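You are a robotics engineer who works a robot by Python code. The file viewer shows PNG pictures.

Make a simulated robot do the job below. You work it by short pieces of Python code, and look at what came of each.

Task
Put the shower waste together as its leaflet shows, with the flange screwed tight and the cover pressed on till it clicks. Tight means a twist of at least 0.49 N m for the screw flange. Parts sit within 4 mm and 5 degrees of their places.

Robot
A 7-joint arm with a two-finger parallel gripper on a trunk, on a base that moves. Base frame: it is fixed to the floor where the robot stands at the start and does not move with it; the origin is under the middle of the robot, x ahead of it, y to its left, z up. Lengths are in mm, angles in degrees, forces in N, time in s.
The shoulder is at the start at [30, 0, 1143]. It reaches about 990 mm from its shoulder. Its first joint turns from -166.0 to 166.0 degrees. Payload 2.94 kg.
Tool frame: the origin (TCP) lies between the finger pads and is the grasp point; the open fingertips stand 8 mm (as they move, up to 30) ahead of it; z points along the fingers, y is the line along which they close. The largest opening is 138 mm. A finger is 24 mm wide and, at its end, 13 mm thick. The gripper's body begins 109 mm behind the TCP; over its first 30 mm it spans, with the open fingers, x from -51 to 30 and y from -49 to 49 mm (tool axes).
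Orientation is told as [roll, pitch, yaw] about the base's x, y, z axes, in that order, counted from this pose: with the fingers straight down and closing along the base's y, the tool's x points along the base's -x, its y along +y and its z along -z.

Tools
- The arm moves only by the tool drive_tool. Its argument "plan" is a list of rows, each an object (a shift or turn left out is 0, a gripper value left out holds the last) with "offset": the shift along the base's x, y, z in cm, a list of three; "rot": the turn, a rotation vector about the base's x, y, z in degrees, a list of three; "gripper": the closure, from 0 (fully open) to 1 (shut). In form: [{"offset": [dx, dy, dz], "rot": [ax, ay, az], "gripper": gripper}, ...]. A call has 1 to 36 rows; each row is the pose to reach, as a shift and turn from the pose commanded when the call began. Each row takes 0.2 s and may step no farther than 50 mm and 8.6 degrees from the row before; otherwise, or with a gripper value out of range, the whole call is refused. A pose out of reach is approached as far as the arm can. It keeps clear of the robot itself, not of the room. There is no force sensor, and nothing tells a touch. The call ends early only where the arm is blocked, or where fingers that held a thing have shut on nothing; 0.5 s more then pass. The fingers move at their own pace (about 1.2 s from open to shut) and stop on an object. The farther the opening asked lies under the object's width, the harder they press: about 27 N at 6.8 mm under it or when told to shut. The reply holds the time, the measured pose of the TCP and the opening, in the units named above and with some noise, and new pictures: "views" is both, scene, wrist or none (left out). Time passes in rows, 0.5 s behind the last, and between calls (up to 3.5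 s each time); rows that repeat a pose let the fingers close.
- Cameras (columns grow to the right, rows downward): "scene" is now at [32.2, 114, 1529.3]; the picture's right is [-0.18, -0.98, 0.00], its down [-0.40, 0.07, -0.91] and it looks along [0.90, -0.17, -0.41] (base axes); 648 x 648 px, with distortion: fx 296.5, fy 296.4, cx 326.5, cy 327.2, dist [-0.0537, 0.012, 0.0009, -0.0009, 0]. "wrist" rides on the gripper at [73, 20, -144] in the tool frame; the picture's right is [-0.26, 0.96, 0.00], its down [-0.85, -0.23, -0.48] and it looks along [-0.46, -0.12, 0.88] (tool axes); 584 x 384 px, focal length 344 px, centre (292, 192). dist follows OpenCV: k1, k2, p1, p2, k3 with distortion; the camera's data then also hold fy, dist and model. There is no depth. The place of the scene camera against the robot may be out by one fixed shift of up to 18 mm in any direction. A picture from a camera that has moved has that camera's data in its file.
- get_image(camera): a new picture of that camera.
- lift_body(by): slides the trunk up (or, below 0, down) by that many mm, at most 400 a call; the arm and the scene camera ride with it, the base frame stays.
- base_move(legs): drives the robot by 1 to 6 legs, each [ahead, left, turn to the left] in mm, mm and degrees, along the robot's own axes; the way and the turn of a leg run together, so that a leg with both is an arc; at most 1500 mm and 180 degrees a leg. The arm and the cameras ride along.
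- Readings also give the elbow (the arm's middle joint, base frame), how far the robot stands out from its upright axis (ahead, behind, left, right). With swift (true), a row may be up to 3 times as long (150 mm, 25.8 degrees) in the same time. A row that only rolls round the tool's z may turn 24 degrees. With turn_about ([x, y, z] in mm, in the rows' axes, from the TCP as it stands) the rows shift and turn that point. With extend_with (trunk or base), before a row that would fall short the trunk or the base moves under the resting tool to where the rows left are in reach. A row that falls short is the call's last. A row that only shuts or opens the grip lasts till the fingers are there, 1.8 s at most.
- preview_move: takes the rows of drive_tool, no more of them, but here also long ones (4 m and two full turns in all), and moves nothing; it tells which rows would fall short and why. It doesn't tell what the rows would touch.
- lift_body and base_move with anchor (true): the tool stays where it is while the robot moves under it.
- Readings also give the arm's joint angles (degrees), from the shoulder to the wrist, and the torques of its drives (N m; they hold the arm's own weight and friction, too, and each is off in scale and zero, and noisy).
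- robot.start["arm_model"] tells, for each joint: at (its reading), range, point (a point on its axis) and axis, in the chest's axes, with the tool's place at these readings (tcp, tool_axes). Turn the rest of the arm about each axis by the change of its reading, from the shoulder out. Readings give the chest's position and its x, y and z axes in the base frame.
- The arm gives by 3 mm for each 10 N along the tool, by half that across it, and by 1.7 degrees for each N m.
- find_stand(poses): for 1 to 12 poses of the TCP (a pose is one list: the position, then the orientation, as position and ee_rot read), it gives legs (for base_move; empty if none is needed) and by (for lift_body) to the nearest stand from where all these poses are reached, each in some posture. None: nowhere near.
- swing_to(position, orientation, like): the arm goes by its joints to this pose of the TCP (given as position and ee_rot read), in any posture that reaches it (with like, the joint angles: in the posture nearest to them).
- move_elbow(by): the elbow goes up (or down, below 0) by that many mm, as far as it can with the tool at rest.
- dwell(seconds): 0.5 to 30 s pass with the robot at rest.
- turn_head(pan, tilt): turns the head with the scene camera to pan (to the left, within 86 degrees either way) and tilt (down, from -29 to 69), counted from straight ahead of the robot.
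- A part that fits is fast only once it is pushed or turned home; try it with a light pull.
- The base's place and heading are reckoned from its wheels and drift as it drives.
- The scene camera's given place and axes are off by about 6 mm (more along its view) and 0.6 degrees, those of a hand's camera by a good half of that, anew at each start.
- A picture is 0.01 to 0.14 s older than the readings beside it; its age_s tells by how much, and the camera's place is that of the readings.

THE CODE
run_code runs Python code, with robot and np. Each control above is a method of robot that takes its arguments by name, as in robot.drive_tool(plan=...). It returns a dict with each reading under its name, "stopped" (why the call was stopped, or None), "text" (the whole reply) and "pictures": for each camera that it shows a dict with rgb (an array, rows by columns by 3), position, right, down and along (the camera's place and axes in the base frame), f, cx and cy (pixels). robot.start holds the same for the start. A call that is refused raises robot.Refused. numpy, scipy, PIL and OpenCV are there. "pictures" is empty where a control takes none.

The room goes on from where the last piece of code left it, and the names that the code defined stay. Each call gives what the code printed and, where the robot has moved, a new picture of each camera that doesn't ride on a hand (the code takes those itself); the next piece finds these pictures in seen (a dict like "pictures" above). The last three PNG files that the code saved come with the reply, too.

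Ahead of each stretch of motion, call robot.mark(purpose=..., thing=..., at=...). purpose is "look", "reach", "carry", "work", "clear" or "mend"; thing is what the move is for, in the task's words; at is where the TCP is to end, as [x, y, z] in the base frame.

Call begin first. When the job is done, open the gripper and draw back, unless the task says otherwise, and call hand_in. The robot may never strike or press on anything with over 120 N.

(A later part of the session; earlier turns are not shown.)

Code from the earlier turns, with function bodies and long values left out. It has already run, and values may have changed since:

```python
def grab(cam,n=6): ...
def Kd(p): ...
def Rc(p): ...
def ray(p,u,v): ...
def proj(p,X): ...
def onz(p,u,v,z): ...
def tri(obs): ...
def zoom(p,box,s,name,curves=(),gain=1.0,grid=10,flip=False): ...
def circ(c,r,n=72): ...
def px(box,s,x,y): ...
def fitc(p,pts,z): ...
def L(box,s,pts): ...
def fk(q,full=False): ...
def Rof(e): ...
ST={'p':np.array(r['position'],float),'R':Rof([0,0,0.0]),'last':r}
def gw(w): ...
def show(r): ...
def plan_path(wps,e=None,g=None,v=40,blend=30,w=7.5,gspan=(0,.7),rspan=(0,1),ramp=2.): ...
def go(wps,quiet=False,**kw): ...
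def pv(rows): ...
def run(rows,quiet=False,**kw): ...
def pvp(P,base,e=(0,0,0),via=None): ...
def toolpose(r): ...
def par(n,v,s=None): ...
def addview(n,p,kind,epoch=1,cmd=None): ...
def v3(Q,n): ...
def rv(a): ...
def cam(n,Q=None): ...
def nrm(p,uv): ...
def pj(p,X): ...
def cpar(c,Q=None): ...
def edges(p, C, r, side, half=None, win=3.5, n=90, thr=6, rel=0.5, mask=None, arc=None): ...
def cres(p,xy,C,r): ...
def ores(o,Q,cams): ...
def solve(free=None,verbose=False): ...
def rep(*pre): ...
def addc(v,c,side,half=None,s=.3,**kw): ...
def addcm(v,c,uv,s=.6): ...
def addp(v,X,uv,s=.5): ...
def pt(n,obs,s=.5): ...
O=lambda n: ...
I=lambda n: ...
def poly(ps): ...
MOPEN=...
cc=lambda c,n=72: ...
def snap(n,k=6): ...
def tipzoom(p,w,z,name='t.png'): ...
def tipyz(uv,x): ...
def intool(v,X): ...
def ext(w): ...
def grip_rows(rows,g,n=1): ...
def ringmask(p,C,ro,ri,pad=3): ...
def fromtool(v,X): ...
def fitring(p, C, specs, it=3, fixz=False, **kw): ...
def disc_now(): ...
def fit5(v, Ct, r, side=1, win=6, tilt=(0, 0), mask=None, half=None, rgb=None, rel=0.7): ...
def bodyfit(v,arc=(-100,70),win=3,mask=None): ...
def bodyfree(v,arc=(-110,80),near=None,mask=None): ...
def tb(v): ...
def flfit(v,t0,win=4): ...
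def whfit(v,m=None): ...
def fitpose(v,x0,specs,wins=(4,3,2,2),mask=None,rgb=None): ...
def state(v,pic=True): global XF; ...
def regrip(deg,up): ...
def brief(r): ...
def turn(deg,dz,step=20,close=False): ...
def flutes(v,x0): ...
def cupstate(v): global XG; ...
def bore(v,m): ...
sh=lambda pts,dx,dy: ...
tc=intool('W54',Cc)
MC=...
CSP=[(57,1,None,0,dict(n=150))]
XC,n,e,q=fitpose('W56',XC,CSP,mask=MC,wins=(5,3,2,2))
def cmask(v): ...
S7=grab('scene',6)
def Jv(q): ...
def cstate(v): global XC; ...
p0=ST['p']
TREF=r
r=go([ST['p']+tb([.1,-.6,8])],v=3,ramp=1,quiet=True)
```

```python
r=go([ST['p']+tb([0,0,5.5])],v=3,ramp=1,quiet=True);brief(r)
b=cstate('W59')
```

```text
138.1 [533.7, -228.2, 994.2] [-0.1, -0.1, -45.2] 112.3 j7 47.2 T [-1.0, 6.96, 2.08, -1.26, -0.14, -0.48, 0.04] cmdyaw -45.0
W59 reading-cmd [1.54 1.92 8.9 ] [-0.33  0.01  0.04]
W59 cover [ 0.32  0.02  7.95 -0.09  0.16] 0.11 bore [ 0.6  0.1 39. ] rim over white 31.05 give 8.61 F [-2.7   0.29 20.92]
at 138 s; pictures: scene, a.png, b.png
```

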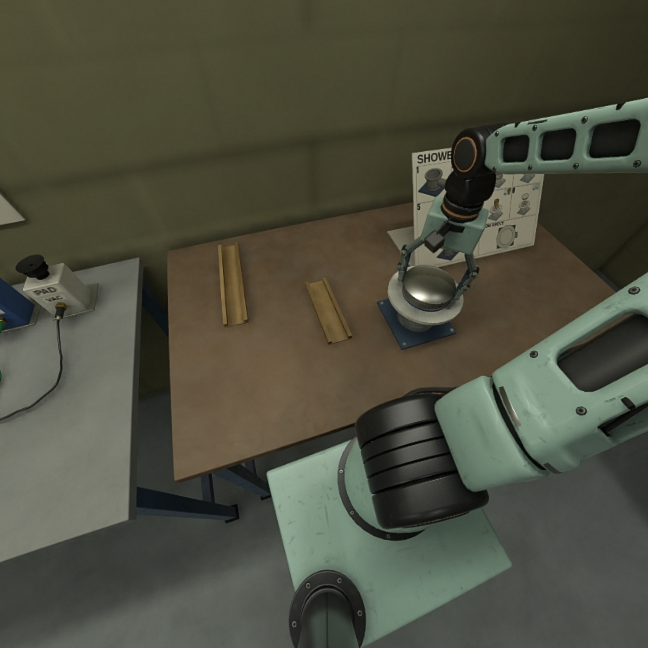

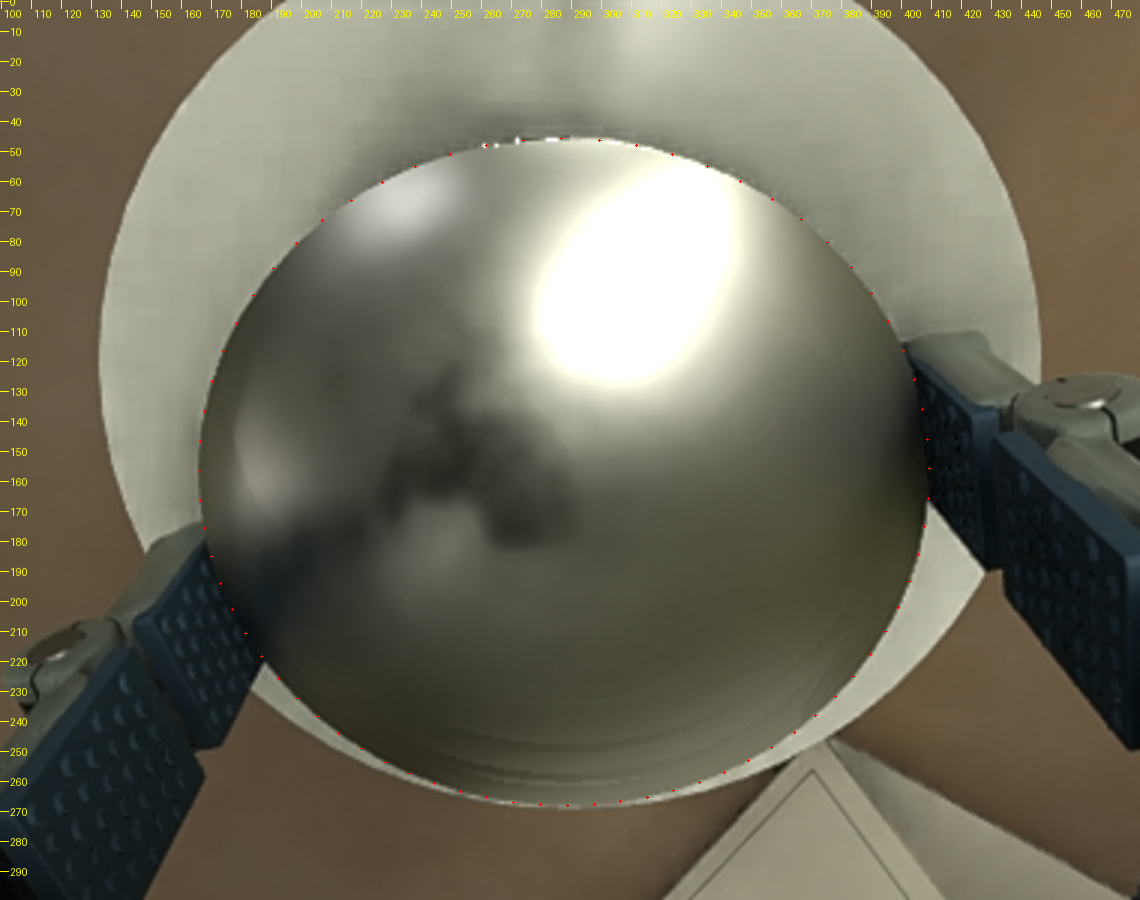

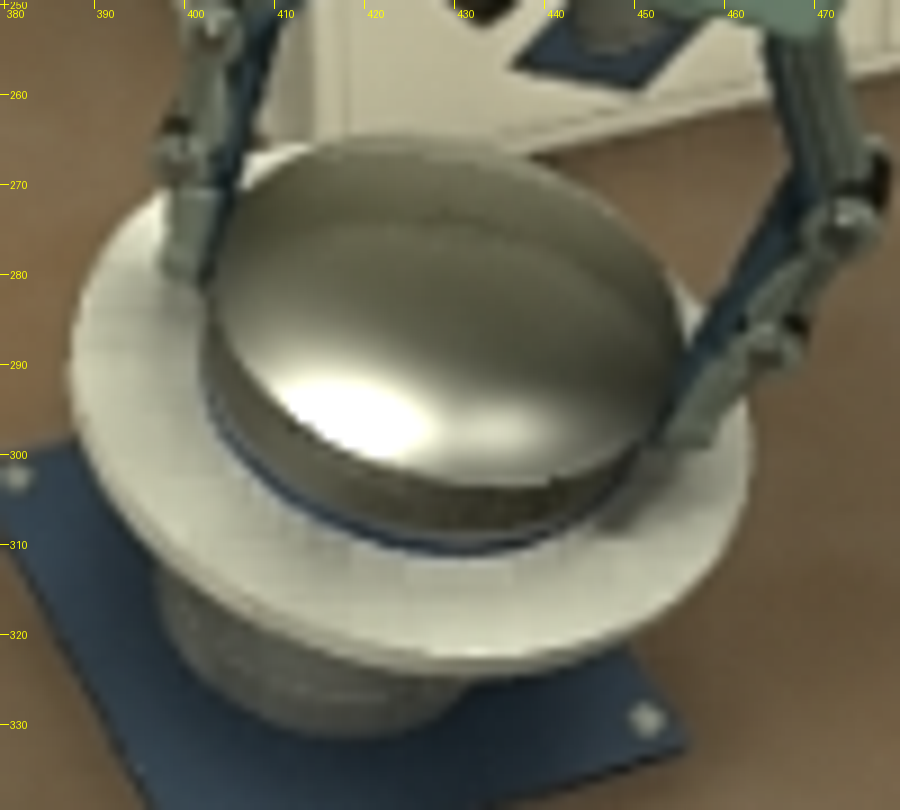

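```python
robot.mark(purpose='work',thing='cover',at=[533,-228,998])
r=go([ST['p']+[0,0,10.6]],v=4,ramp=1.5,quiet=True);brief(r)
b=cstate('W60')
```

```text
139.0 [533.7, -228.2, 994.2] [-0.2, -0.1, -44.9] 112.3 j7 47.0 T [0.34, 12.74, 7.92, -6.88, 0.11, 0.28, 0.01] cmdyaw -45.0
W60 reading-cmd [ 2.04  1.32 -3.3 ] [-0.12  0.19  0.08]
W60 cover [ 0.37  0.02  7.4  -0.17  0.02] 0.11 bore [ 0.62  0.12 38.49] rim over white 31.09 give -2.5 F [ 0.72  0.33 -7.91]
at 139 s; pictures: scene, a.png, b.png
```

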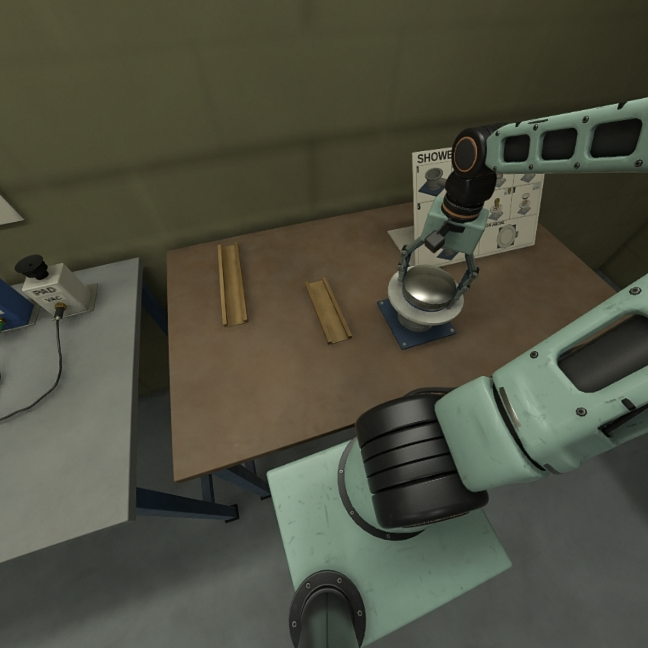

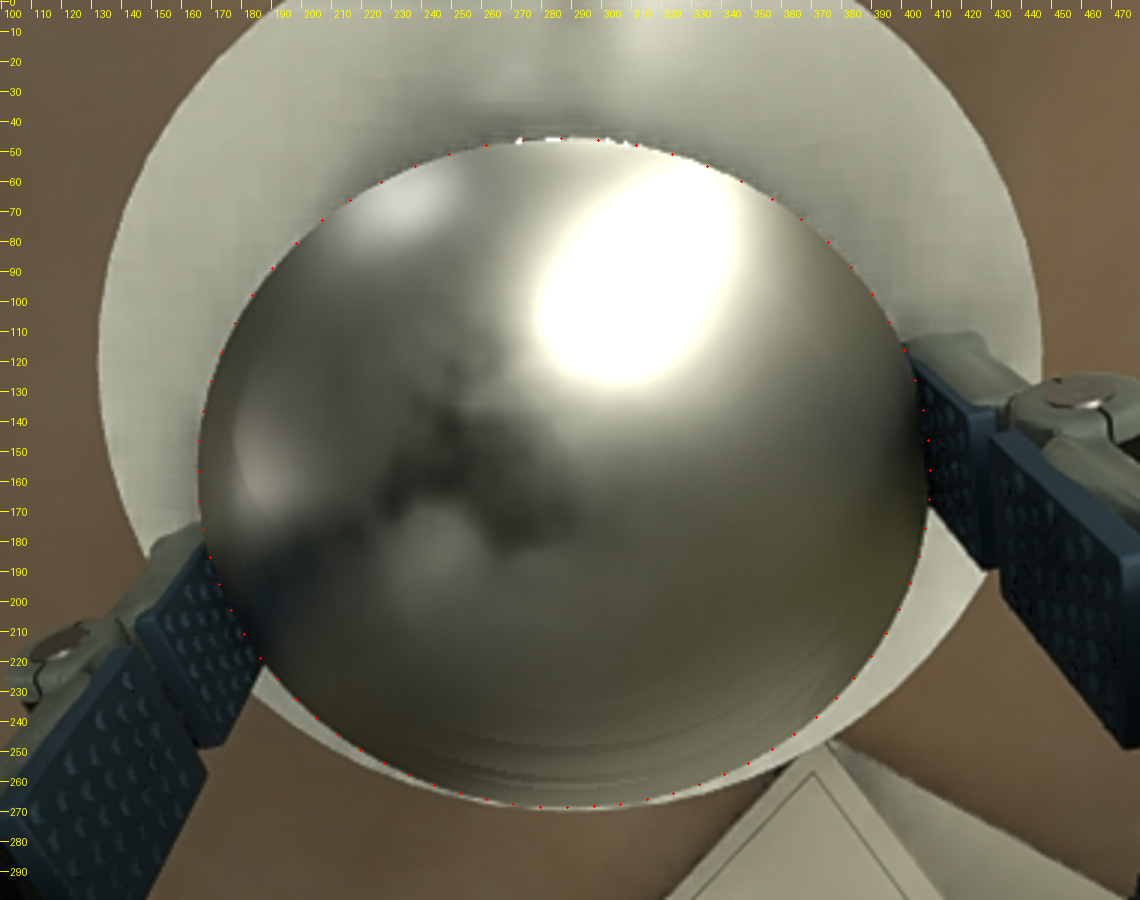

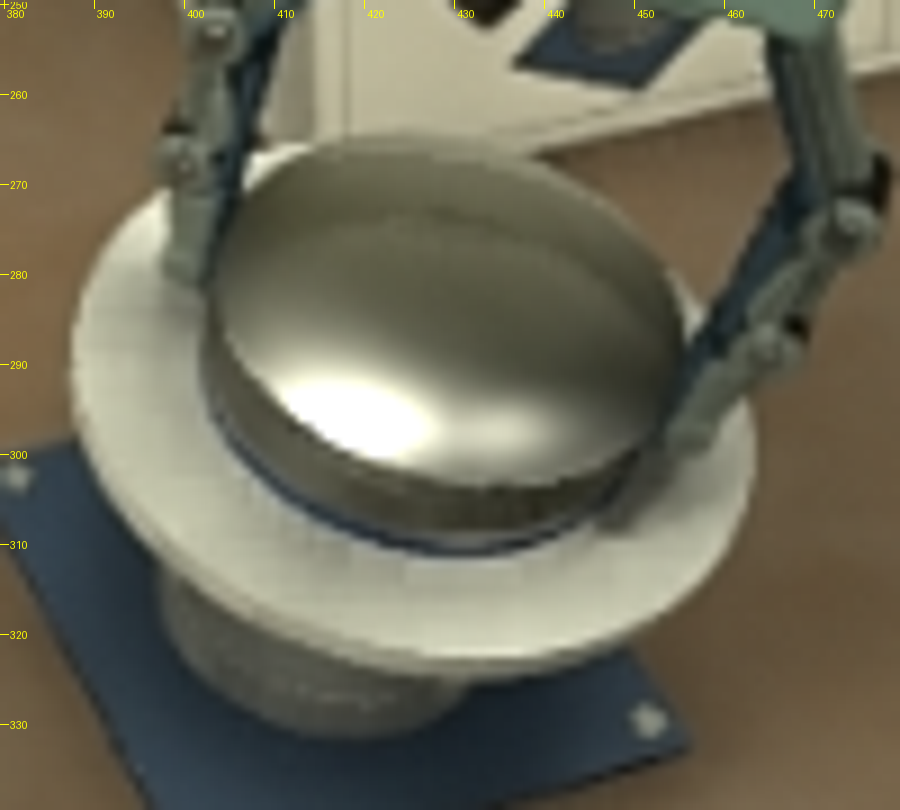

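```python
robot.mark(purpose='clear',thing='cover',at=[505,-240,1120])
r=run([{'offset':[0,0,-.25]},{'offset':[0,0,-.25],'gripper':0.0}],quiet=True)
p0=ST['p']
r=go([[p0[0],p0[1],1060],[505,-240,1120]],v=35,blend=25)
W61=snap('W61');p=cam('W61')
C,n,e=fitring(p,[533,-227.5,988.4],[(57,1,None,0)],win=3,rel=.9,mask=MOPEN);print('cover',C,n,e)
C2,n,e=fitring(p,[533.9,-227.4,957.4],[(85,1,None,0)],win=3,rel=.7,mask=MOPEN);print('white',C2,n,e)
zoom(p,(0,0,584,384),2,'a.png',gain=1.3,grid=0)
zoom(grab('scene',6),(190,130,570,390),3.5,'b.png',gain=1.4,grid=0)
```

```text
{'stopped': None, 'time_s': 141.6, 'position': [507.0, -237.5, 1119.7], 'ee_rot': [-0.2, 0.1, -45.0], 'gripper_width': 138.0, 'joint angles': [-65.7, -34.8, -84.0, 109.4, -35.7, 77.5, 36.8], 'joint torques': [-0.77, 8.78, 5.35, -6.58, 0.09, 0.09, -0.03], 'elbow': [168.7, -170.1, 1439.3], 'robot x, y, heading': [190.7, 29.7, 0.0], 'chest position': [188.2, 28.8, 1144.0], 'head pan, tilt': [-20.0, 56.0]}
{"joints allow a turn about the tool's z of": [160.0, -230.0]}
cmd [ 505. -240. 1120.] [  0.   0. -45.]
W61 reading-cmd [ 2.48  2.84 -0.4 ] [-0.17  0.03  0.03]
cover [ 532.11 -227.1   987.3 ] 90 0.11
white [ 532.8  -226.73  956.82] 75 0.1
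at 142 s; pictures: scene, a.png, b.png
```

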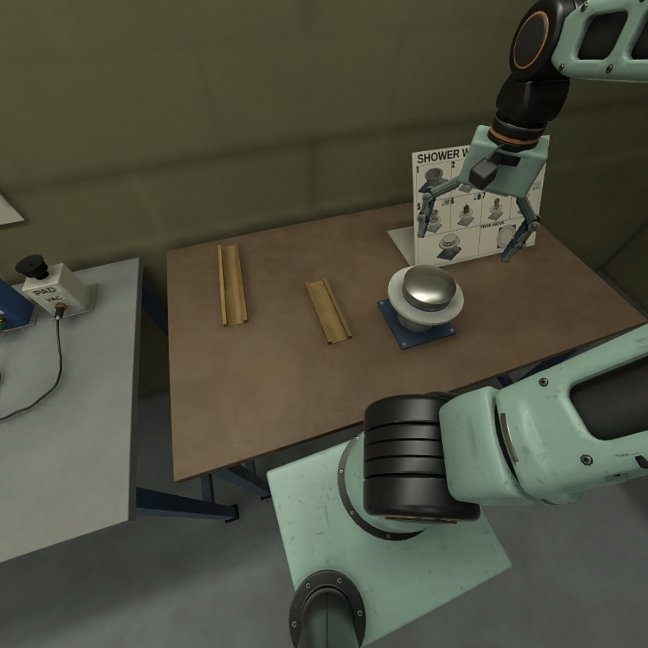

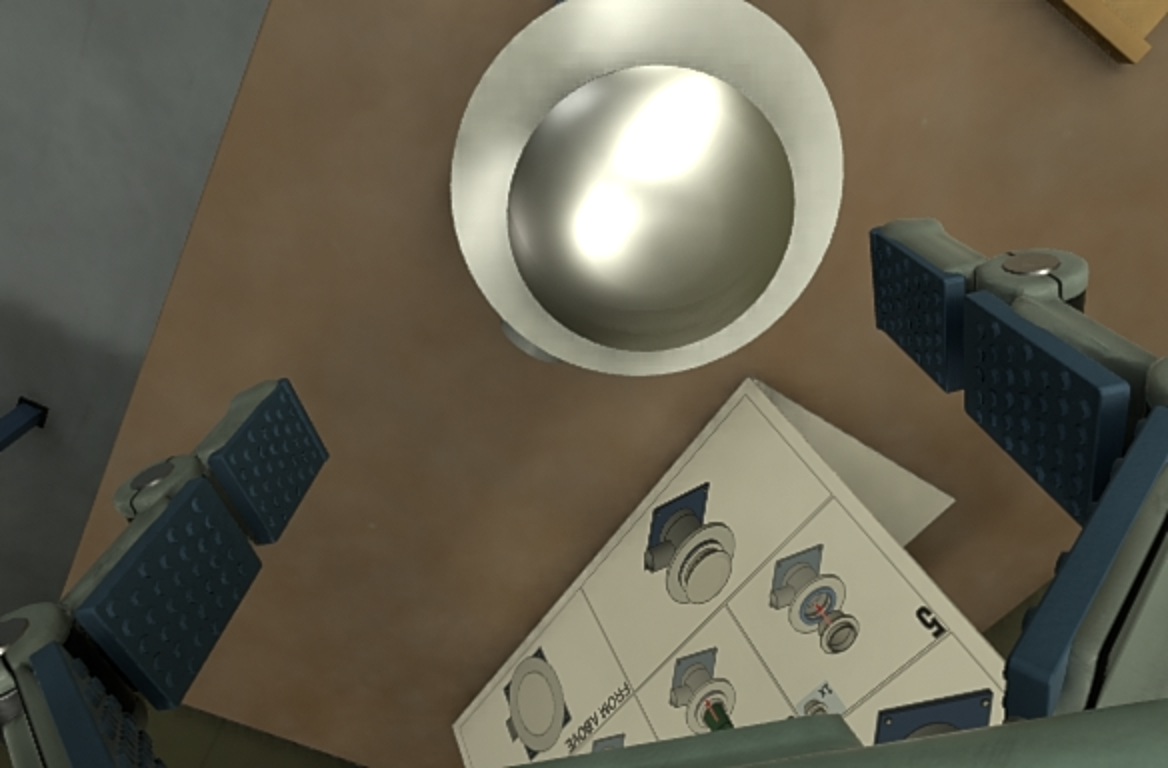

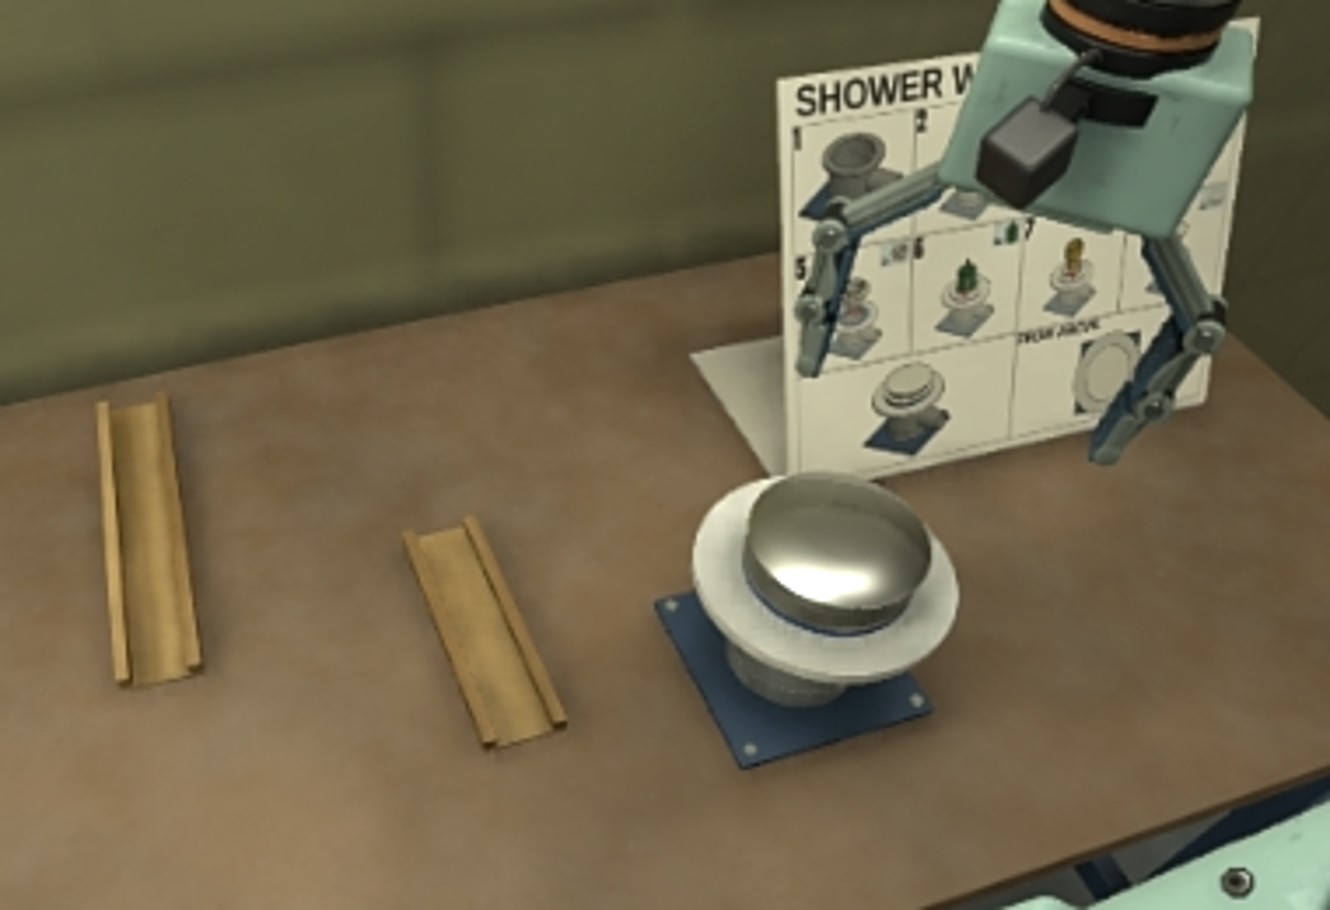

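Request:
hand_in()

```text
Handed in.
```

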